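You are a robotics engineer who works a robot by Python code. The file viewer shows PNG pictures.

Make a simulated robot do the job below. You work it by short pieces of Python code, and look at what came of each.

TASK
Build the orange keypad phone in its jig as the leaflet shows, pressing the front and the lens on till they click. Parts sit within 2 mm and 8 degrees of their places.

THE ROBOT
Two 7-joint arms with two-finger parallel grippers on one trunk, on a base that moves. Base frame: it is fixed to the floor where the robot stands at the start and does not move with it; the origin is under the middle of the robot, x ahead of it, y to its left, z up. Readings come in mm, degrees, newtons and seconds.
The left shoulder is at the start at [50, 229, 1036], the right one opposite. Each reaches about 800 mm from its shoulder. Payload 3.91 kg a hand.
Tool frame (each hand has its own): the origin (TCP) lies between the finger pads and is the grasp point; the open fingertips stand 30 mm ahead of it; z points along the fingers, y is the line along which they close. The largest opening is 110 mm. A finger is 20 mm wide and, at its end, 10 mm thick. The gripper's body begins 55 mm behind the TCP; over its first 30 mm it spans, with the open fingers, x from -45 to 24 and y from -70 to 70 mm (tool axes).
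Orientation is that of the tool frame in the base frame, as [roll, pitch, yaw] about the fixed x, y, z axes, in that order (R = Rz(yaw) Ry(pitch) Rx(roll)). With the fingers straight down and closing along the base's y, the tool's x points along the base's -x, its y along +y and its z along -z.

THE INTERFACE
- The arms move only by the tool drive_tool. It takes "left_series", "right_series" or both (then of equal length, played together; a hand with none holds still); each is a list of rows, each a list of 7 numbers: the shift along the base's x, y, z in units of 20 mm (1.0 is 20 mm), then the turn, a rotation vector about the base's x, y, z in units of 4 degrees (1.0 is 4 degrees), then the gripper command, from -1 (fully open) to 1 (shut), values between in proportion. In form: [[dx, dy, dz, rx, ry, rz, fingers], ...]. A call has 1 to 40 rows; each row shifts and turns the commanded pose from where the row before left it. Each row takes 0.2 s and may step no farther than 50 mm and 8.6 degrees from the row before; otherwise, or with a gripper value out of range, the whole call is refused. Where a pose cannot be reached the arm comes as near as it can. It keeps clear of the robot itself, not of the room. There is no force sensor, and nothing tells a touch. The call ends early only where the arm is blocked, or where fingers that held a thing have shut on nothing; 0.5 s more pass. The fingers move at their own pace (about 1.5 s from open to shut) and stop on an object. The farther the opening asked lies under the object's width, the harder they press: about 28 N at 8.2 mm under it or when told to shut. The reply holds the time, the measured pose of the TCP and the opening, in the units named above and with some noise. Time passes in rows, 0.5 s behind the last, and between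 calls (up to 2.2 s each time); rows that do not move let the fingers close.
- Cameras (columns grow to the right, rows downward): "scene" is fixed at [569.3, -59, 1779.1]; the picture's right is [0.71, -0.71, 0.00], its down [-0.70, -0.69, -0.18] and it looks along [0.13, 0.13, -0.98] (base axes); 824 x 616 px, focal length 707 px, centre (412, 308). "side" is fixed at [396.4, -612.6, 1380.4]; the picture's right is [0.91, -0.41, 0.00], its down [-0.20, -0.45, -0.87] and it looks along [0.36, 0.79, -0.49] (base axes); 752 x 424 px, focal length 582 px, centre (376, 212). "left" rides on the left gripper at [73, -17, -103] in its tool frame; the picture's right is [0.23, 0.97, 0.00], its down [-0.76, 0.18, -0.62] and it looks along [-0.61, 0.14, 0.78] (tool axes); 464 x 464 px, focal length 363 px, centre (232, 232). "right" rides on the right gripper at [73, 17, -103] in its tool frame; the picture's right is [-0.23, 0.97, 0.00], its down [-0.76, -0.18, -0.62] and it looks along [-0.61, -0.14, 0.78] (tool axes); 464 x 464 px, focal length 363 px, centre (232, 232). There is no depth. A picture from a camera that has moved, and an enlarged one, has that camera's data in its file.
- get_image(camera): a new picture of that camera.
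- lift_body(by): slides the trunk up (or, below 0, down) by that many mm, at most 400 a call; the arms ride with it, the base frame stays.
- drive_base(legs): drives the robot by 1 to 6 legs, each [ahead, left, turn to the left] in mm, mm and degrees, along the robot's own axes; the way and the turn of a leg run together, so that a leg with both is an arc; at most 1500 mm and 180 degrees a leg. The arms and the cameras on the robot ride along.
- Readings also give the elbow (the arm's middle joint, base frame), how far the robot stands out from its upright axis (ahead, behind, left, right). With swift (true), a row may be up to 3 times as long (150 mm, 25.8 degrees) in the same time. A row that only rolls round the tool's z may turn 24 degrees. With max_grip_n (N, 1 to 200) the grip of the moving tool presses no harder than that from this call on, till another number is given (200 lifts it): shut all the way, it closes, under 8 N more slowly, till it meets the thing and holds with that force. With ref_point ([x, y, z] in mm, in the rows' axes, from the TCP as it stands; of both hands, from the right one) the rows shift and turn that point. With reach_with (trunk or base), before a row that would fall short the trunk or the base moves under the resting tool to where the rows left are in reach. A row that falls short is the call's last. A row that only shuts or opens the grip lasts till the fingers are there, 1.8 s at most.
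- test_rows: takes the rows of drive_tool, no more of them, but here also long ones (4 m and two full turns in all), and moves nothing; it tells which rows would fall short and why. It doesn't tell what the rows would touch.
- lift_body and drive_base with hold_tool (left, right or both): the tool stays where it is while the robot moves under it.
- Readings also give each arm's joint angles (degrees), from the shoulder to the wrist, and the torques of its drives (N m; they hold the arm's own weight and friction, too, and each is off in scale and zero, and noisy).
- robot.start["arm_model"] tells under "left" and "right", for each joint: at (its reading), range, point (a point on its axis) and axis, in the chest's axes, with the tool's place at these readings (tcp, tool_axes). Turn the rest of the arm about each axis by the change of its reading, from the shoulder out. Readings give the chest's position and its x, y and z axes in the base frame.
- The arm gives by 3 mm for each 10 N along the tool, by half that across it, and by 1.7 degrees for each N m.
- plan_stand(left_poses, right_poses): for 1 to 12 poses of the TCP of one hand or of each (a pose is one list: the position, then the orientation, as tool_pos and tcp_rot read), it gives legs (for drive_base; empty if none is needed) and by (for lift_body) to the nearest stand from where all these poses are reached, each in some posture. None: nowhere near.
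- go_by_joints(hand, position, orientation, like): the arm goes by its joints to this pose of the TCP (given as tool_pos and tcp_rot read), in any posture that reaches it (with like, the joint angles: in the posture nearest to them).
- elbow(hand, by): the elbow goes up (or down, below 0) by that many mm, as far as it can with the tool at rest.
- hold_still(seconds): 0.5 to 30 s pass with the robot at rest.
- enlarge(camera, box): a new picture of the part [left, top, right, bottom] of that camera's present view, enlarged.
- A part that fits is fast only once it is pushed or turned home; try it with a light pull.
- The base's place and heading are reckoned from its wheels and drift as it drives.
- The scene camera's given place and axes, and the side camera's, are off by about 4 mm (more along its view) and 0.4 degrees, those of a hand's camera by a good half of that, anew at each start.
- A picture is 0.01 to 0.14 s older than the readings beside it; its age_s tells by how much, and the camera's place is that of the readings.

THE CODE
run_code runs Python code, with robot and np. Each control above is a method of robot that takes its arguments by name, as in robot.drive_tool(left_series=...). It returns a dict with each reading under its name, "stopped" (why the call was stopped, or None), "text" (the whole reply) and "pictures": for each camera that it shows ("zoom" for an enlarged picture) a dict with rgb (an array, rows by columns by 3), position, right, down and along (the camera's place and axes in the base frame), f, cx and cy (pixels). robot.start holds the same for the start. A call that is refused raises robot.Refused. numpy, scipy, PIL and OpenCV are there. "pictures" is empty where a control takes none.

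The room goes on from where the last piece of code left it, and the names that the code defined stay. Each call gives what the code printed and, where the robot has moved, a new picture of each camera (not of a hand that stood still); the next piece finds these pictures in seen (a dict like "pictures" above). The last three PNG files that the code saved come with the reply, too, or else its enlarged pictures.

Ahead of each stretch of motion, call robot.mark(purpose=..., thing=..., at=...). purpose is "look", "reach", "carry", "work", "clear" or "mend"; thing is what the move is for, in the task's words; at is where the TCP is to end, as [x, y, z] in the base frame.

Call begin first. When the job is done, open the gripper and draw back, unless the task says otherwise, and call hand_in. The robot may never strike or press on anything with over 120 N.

Request:
begin()

```text
The code runs in /workdir/runs/start0.
t: 0.0
left_tool_pos: [449.2, 175.5, 1091.7]
left_tcp_rot: [180.0, 0.0, -180.0]
left_width: 109.8
left_joint angles: [119.5, 35.9, -86.8, 86.8, -66.0, 111.0, -123.8]
left_joint torques: [13.75, -0.73, 4.06, -1.5, -0.05, 0.01, -0.07]
left_elbow: [279.6, 392.6, 1165.7]
right_tool_pos: [391.3, -139.1, 1090.6]
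right_tcp_rot: [180.0, -0.1, -180.0]
right_width: 110.0
right_joint angles: [118.4, 35.3, -80.5, 97.8, -61.8, 111.1, -110.2]
right_joint torques: [12.77, -0.78, 5.22, -2.29, 0.03, 0.14, -0.08]
right_elbow: [281.9, -392.0, 1165.3]
trunk travel left (down, up): [-256.0, 247.0]
robot x, y, heading: [-1.1, -1.1, 0.1]
stands out: [495.0, 295.0, 458.0, 457.0]
chest position: [0.4, -0.2, 1037.0]
chest axes: [[1.0, 0.0, 0.0], [0.0, 1.0, 0.0], [0.0, 0.0, 1.0]]
at 0 s; pictures: scene, right, left, side
```

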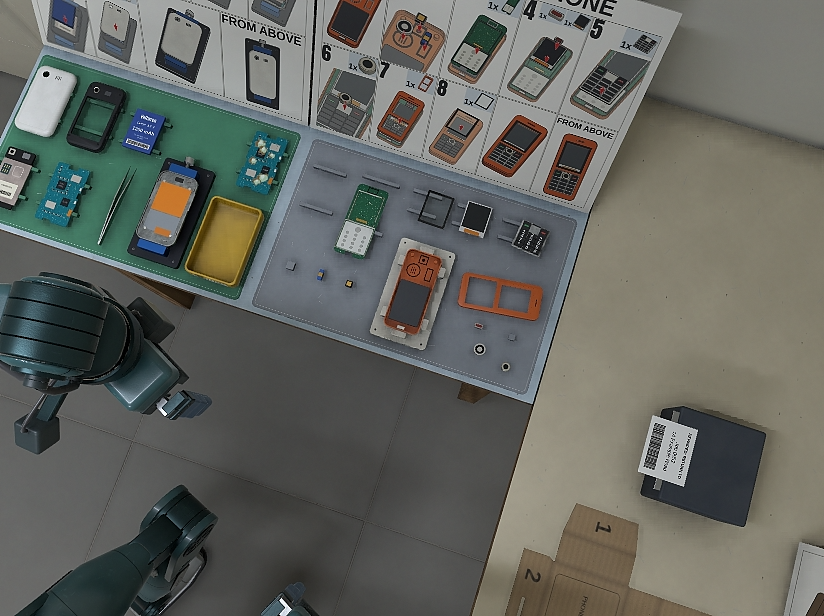

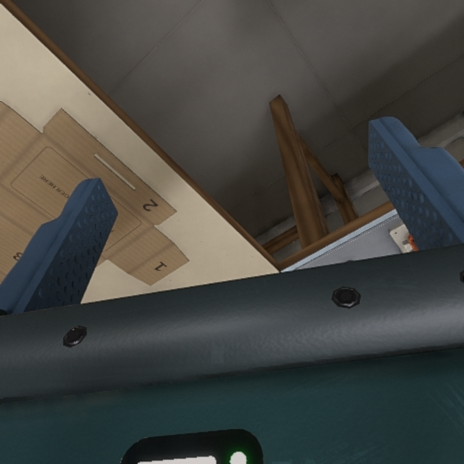

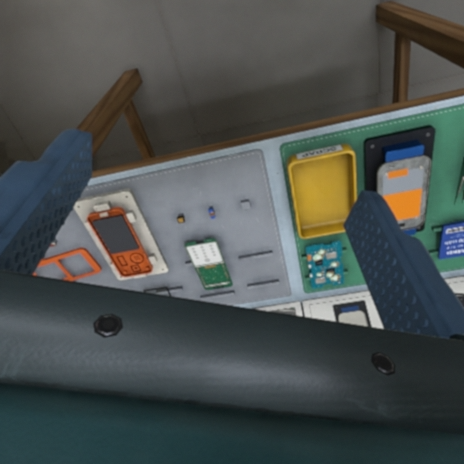

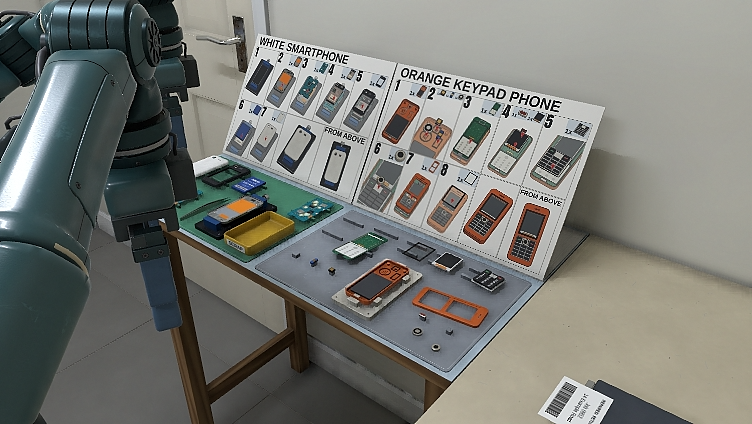

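```python
from PIL import Image
import os
def save(pic,name,scale=1):
    im=Image.fromarray(pic['rgb'] if isinstance(pic,dict) else pic)
    if scale!=1: im=im.resize((int(im.width*scale),int(im.height*scale)),Image.LANCZOS)
    im.save(name)
def zoom(cam,box,name=None):
    r=robot.enlarge(camera=cam,box=box)
    p=r['pictures']['zoom']
    if name: save(p,name)
    return p
z1=zoom('side',[350,55,610,285],'a.png')
z2=zoom('scene',[310,0,690,220],'b.png')
z3=zoom('scene',[250,130,590,410],'c.png')
print(z1['rgb'].shape,{k:v for k,v in z1.items() if k!='rgb'})
print(robot.start.keys()); print(robot.start['arm_model'])
```

```text
(424, 752, 3) {'position': array([ 396.4, -612.6, 1380.4]), 'right': array([ 0.9113, -0.4117,  0.    ]), 'down': array([-0.2016, -0.4463, -0.8719]), 'along': array([ 0.3589,  0.7946, -0.4897]), 'f': 1073.8, 'cx': 184.3, 'cy': 289.4, 'age_s': 0.123}
dict_keys(['stopped', 'text', 't', 'left_tool_pos', 'left_tcp_rot', 'left_width', 'left_joint angles', 'left_joint torques', 'left_elbow', 'right_tool_pos', 'right_tcp_rot', 'right_width', 'right_joint angles', 'right_joint torques', 'right_elbow', 'trunk travel left (down, up)', 'robot x, y, heading', 'stands out', 'chest position', 'chest axes', 'pictures', 'arm_model'])
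{'left': {'at': [119.5, 35.85, -86.79, 86.76, -66.0, 110.98, -123.81], 'range': [[-66.0, 170.0], [-23.0, 147.0], [-147.0, 147.0], [2.0, 144.0], [-164.0, 164.0], [-115.0, 115.0], [-172.0, 172.0]], 'point': [[50.0, 164.6, 0.0], [50.0, 229.0, 0.0], [115.6, 283.5, 37.1], [278.3, 394.4, 130.5], [341.8, 332.6, 172.5], [448.0, 174.5, 245.7], [448.0, 174.5, 190.7]], 'axis': [[0.0, -1.0, 0.0], [-0.4924, 0.0, 0.8704], [-0.7054, -0.5857, -0.3991], [0.5202, -0.0454, -0.8528], [-0.5204, 0.7749, -0.3587], [0.8302, 0.5575, -0.0001], [-0.0003, 0.0006, 1.0]], 'slides': [False, False, False, False, False, False, False], 'tcp': [448.0, 174.4, 55.7], 'tool_axes': [[-1.0, -0.0012, -0.0003], [-0.0012, 1.0, -0.0006], [0.0003, -0.0006, -1.0]]}, 'right': {'at': [118.42, 35.31, -80.51, 97.79, -61.77, 111.09, -110.16], 'range': [[-66.0, 170.0], [-23.0, 147.0], [-147.0, 147.0], [2.0, 144.0], [-164.0, 164.0], [-115.0, 115.0], [-172.0, 172.0]], 'point': [[50.0, -164.6, 0.0], [50.0, -229.0, 0.0], [116.7, -282.8, 36.1], [280.9, -392.1, 128.7], [327.2, -317.3, 172.1], [392.8, -138.6, 245.5], [392.8, -138.6, 190.5]], 'axis': [[0.0, -1.0, 0.0], [0.476, 0.0, -0.8794], [0.7177, -0.578, 0.3884], [-0.5533, -0.1345, 0.8221], [0.3217, 0.8758, 0.3598], [-0.9387, 0.3448, 0.0001], [0.0, 0.0001, -1.0]], 'slides': [False, False, False, False, False, False, False], 'tcp': [392.8, -138.6, 55.5], 'tool_axes': [[-1.0, 0.0001, 0.0], [0.0001, 1.0, 0.0001], [0.0, 0.0001, -1.0]]}}
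at 0 s; pictures: a.png, b.png, c.png
```

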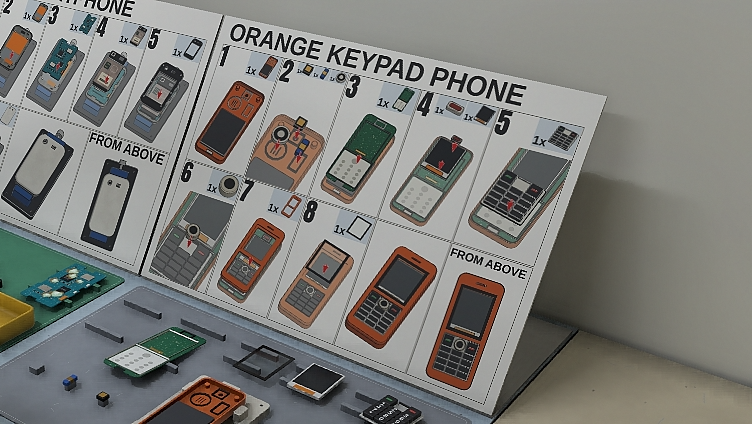

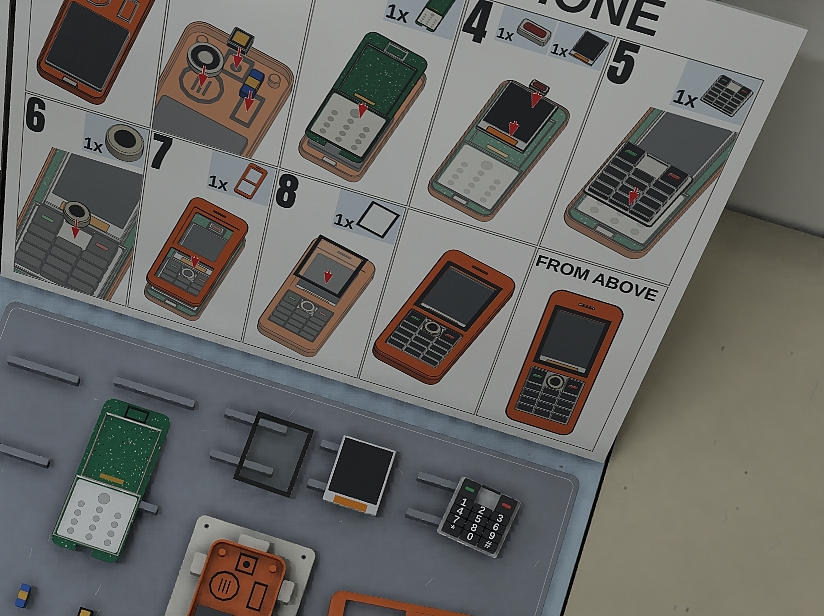

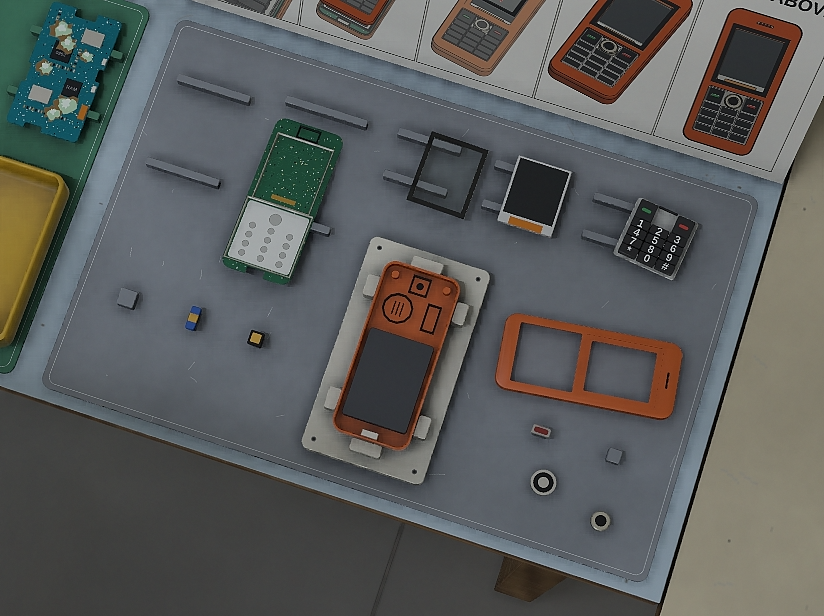

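```python
z1=zoom('side',[380,75,505,165],'a.png')
z2=zoom('side',[465,85,590,185],'b.png')
z3=zoom('scene',[370,0,490,90],'c.png')
```

```text
at 0 s; pictures: a.png, b.png, c.png
```

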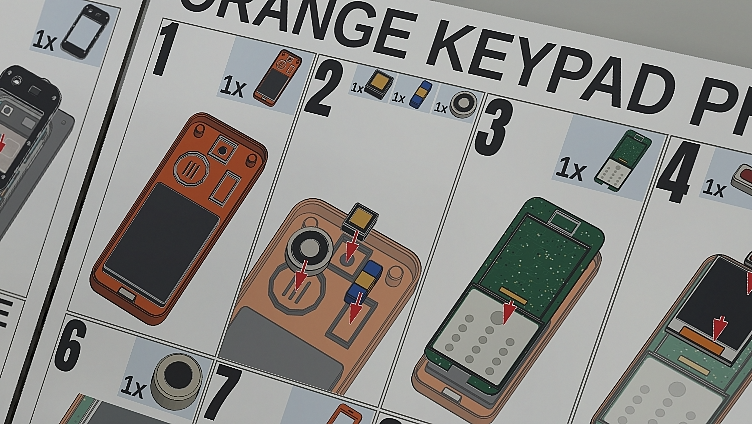

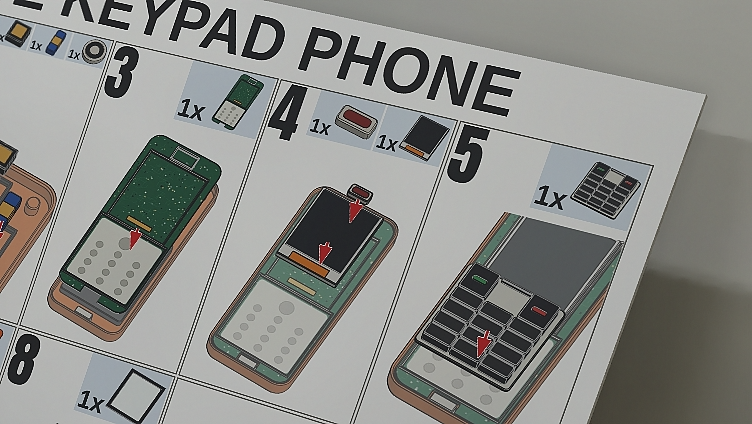

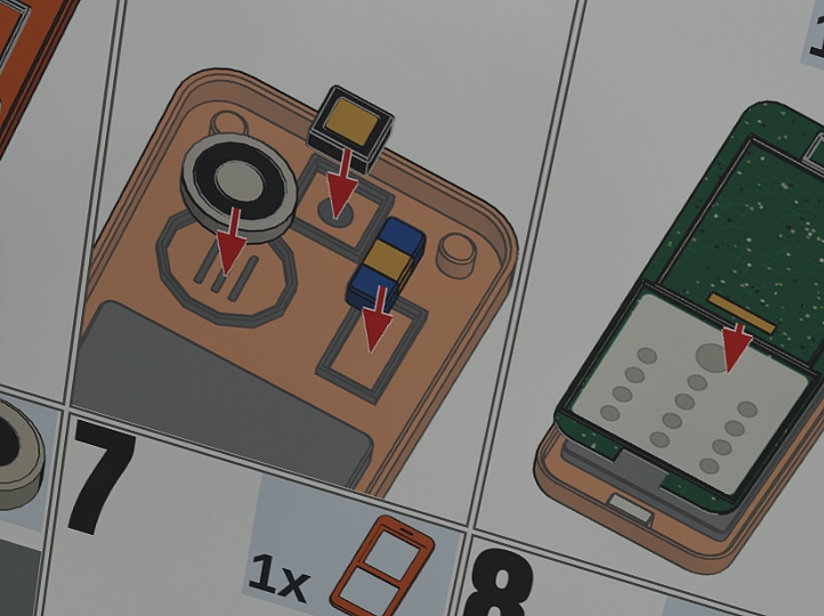

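```python
z1=zoom('scene',[440,0,590,112],'a.png')
z2=zoom('scene',[545,20,675,130],'b.png')
z3=zoom('scene',[310,40,510,175],'c.png')
```

```text
at 0 s; pictures: a.png, b.png, c.png
```

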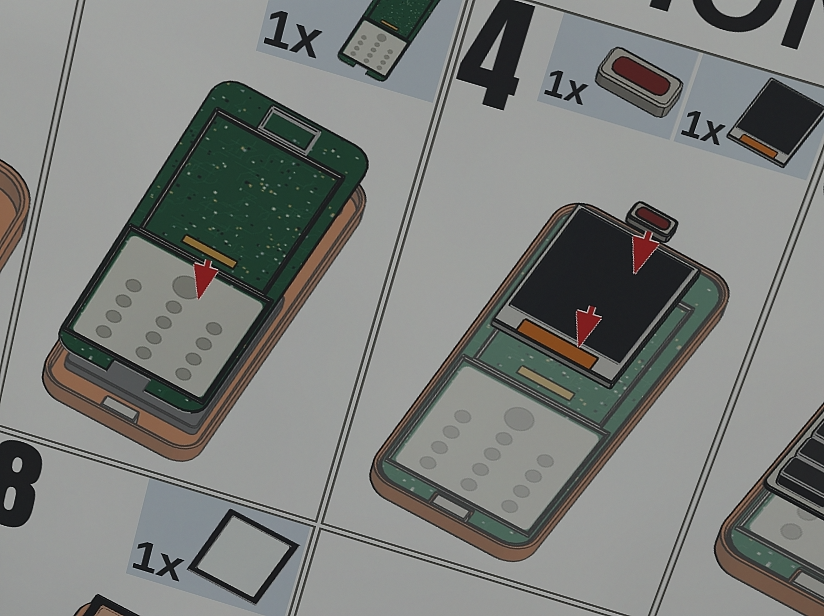

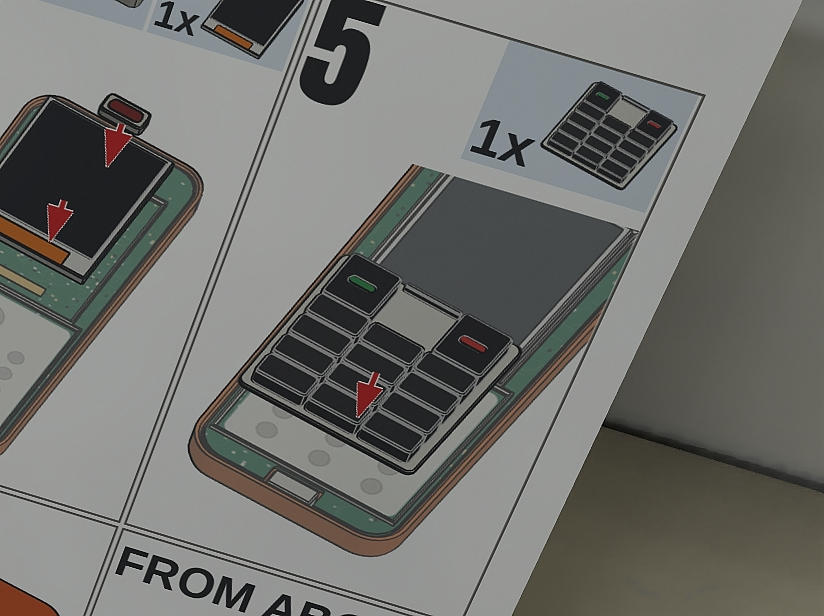

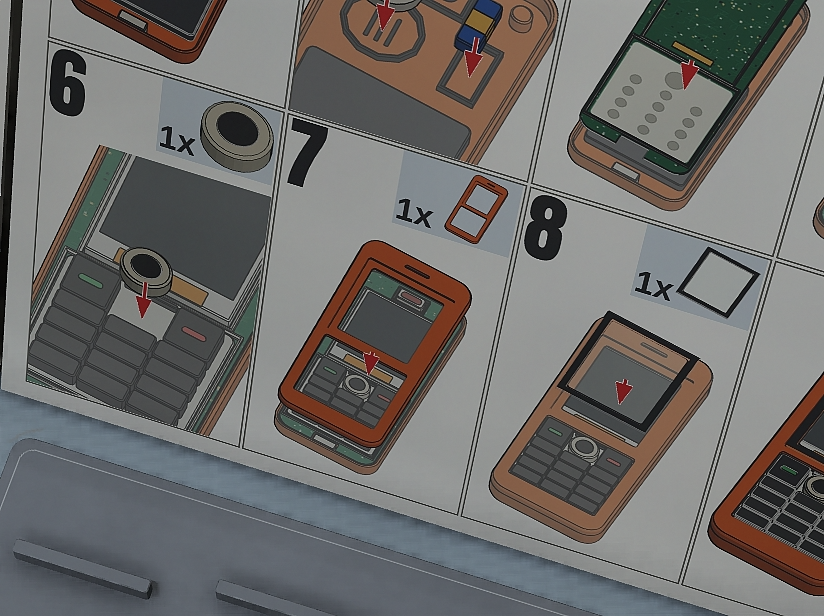

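```python
z1=zoom('scene',[345,235,485,355],'a.png')
z2=zoom('scene',[400,175,560,275],'b.png')
z3=zoom('scene',[440,265,580,385],'c.png')
```

```text
at 0 s; pictures: a.png, b.png, c.png
```

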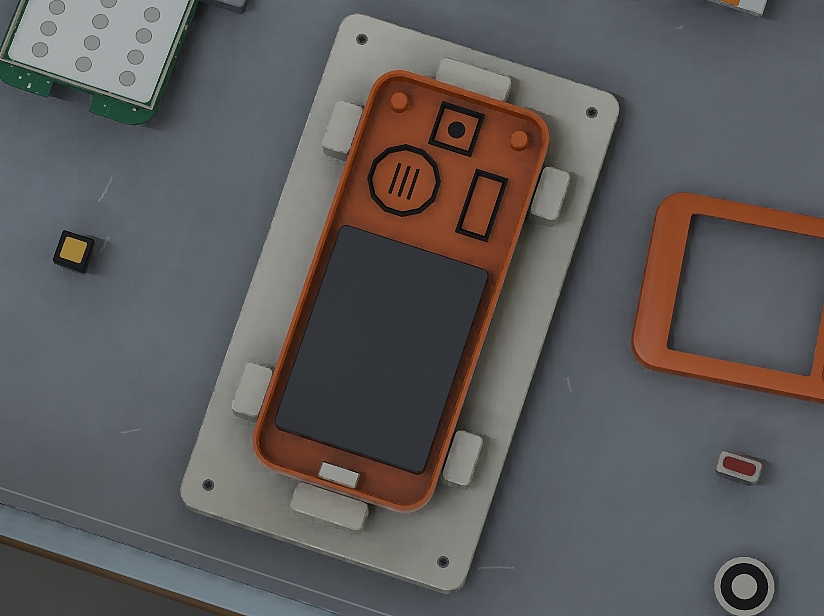

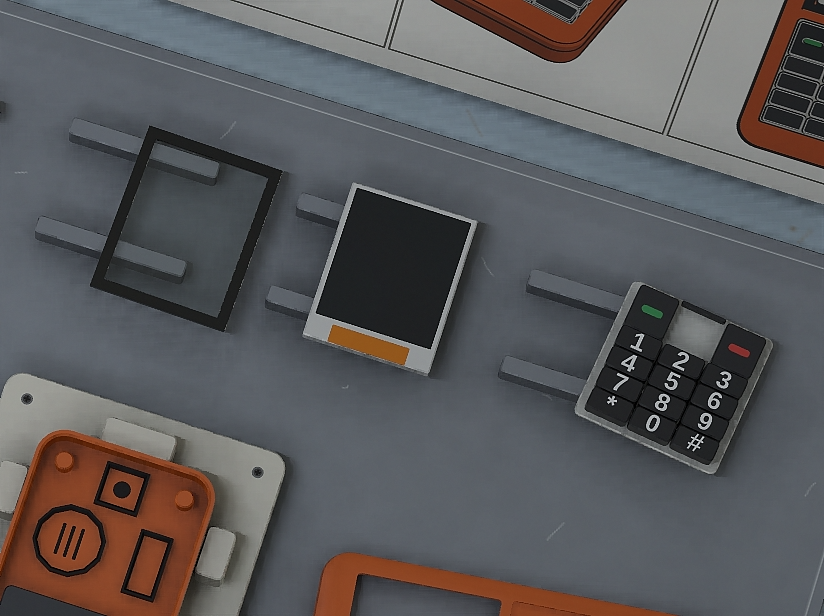

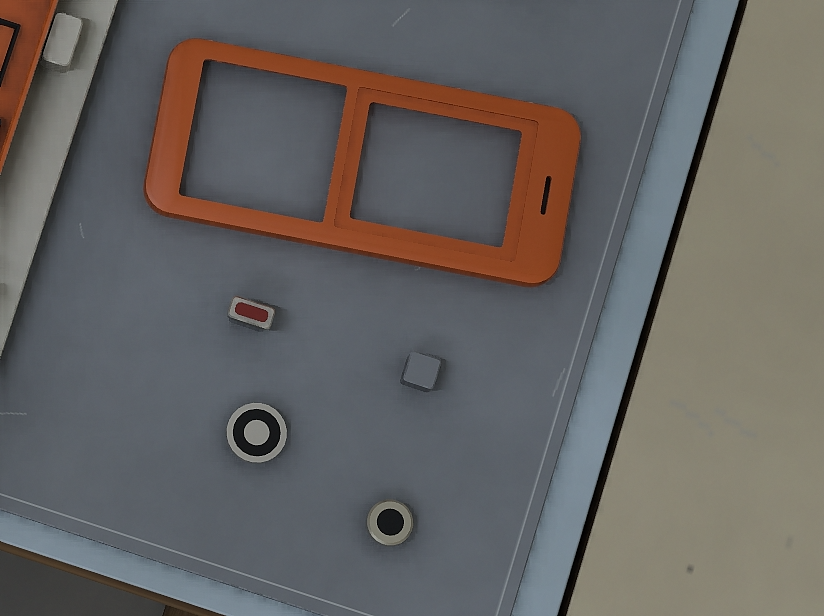

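```python
z1=zoom('side',[315,250,440,325],'a.png')
z2=zoom('side',[390,232,515,302],'b.png')
z3=zoom('side',[385,283,510,358],'c.png')
```

```text
at 0 s; pictures: a.png, b.png, c.png
```

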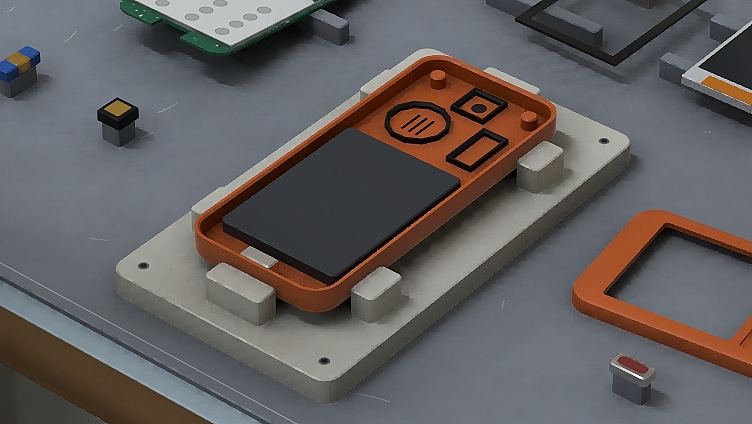

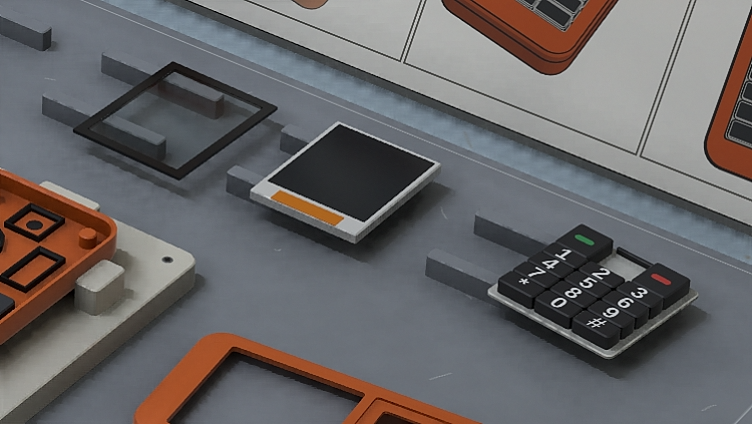

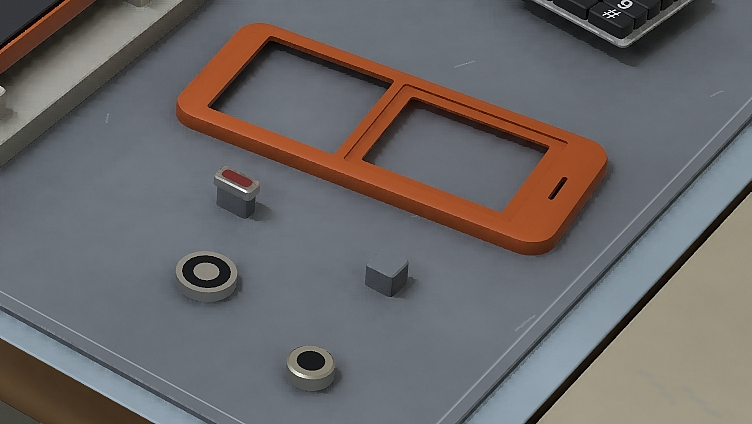

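```python
z1=zoom('side',[280,218,405,288],'a.png')
z2=zoom('scene',[275,225,385,310],'b.png')
z3=zoom('scene',[300,165,435,268],'c.png')
```

```text
at 0 s; pictures: a.png, b.png, c.png
```

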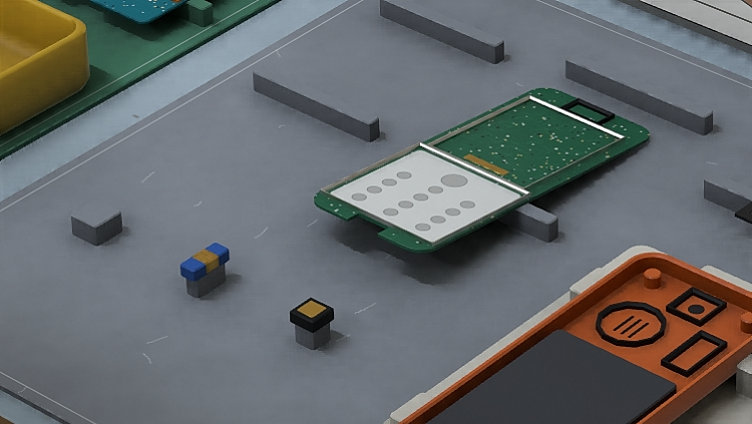

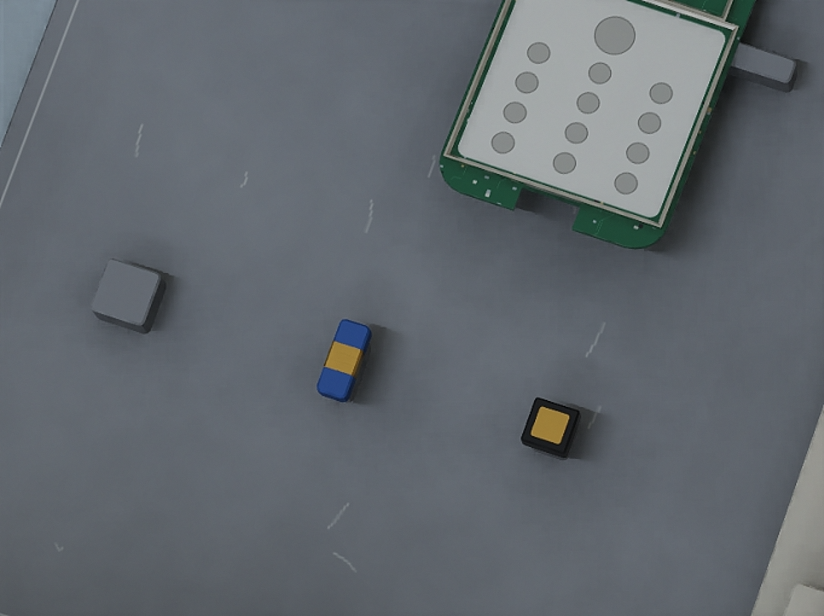

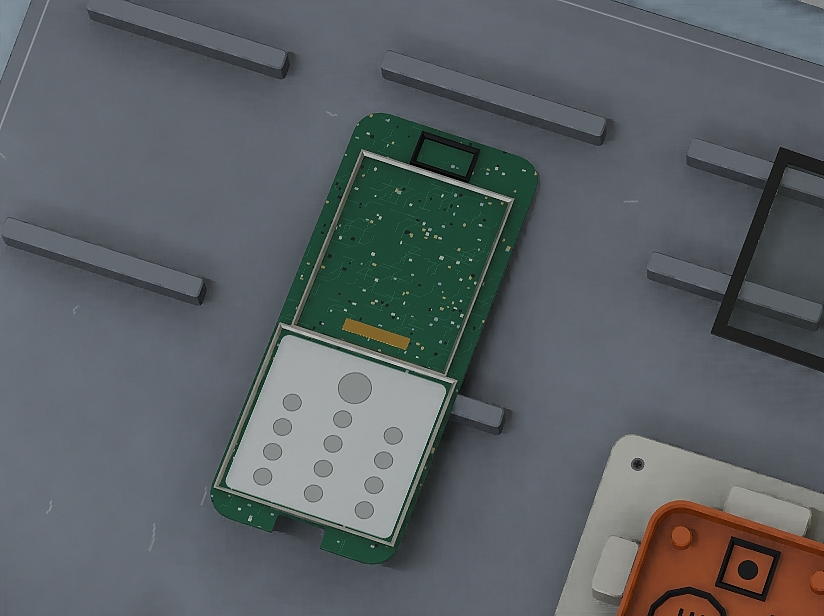

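```python
import cv2, pickle
from scipy.spatial.transform import Rotation as Rot
from scipy.optimize import least_squares
S0=robot.start['pictures']
def mosaic(cam,box,k=6):
    base=robot.get_image(camera=cam)['pictures'][cam]
    H,W=base['rgb'].shape[:2]
    tw,th=W/k,H/k
    x0,y0,x1,y1=box
    OW,OH=int((x1-x0)*k),int((y1-y0)*k)
    f=base['f']*k; cx=(base['cx']-x0)*k; cy=(base['cy']-y0)*k
    acc=np.zeros((OH,OW,3),np.float32); wt=np.zeros((OH,OW),np.float32)
    nx=max(1,int(np.ceil((x1-x0-4)/(tw-4)))); ny=max(1,int(np.ceil((y1-y0-4)/(th-4))))
    for xs in (np.linspace(x0,x1-tw,nx) if nx>1 else [(x0+x1-tw)/2]):
        for ys in (np.linspace(y0,y1-th,ny) if ny>1 else [(y0+y1-th)/2]):
            xs=min(max(xs,0),W-tw); ys=min(max(ys,0),H-th)
            p=zoom(cam,[float(xs),float(ys),float(xs+tw),float(ys+th)])
            s=f/p['f']
            # continuous coords: pixel i has centre i+0.5
            M=np.array([[s,0,cx-0.5-s*(p['cx']-0.5)],[0,s,cy-0.5-s*(p['cy']-0.5)]])
            acc+=cv2.warpAffine(p['rgb'].astype(np.float32),M,(OW,OH))
            wt+=cv2.warpAffine(np.ones(p['rgb'].shape[:2],np.float32),M,(OW,OH))
    out=dict(p); out.update(rgb=(acc/np.maximum(wt,1e-3)[...,None]).clip(0,255).astype(np.uint8),f=f,cx=cx,cy=cy,cam=cam,box=box)
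    return out
p=zoom('scene',[345.5,235.2,345.5+824/6,235.2+616/6]); print({k:v for k,v in p.items() if k!='rgb'})
print({k:v for k,v in S0['scene'].items() if k!='rgb'})
print({k:v for k,v in S0['side'].items() if k!='rgb'})
print({k:v for k,v in S0['left'].items() if k!='rgb'})
Msc=mosaic('scene',[245,130,595,410]); Msi=mosaic('side',[245,200,545,385])
save(Msc,'Msc.png'); save(Msi,'Msi.png')
Ml0=mosaic('left',[20,140,290,310]); save(Ml0,'Ml0.png')
```

```text
{'position': array([ 569.3,  -59. , 1779.1]), 'right': array([ 0.7063, -0.7079,  0.    ]), 'down': array([-0.696 , -0.6945, -0.1826]), 'along': array([ 0.1293,  0.129 , -0.9832]), 'f': 4240.6, 'cx': 399.1, 'cy': 436.7, 'age_s': 0.112}
{'position': array([ 569.3,  -59. , 1779.1]), 'right': array([ 0.7063, -0.7079,  0.    ]), 'down': array([-0.696 , -0.6945, -0.1826]), 'along': array([ 0.1293,  0.129 , -0.9832]), 'f': 707.0, 'cx': 412.0, 'cy': 308.0, 'age_s': 0.112}
{'position': array([ 396.4, -612.6, 1380.4]), 'right': array([ 0.9113, -0.4117,  0.    ]), 'down': array([-0.2016, -0.4463, -0.8719]), 'along': array([ 0.3589,  0.7946, -0.4897]), 'f': 582.5, 'cx': 376.0, 'cy': 212.0, 'age_s': 0.123}
{'position': array([ 373.8,  157. , 1194.4]), 'right': array([-0.2291,  0.9734,  0.001 ]), 'down': array([0.7605, 0.1783, 0.6243]), 'along': array([ 0.6075,  0.1438, -0.7812]), 'f': 363.1, 'cx': 232.0, 'cy': 232.0, 'age_s': 0.103}
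at 0 s; pictures: Msi.png, Ml0.png
```

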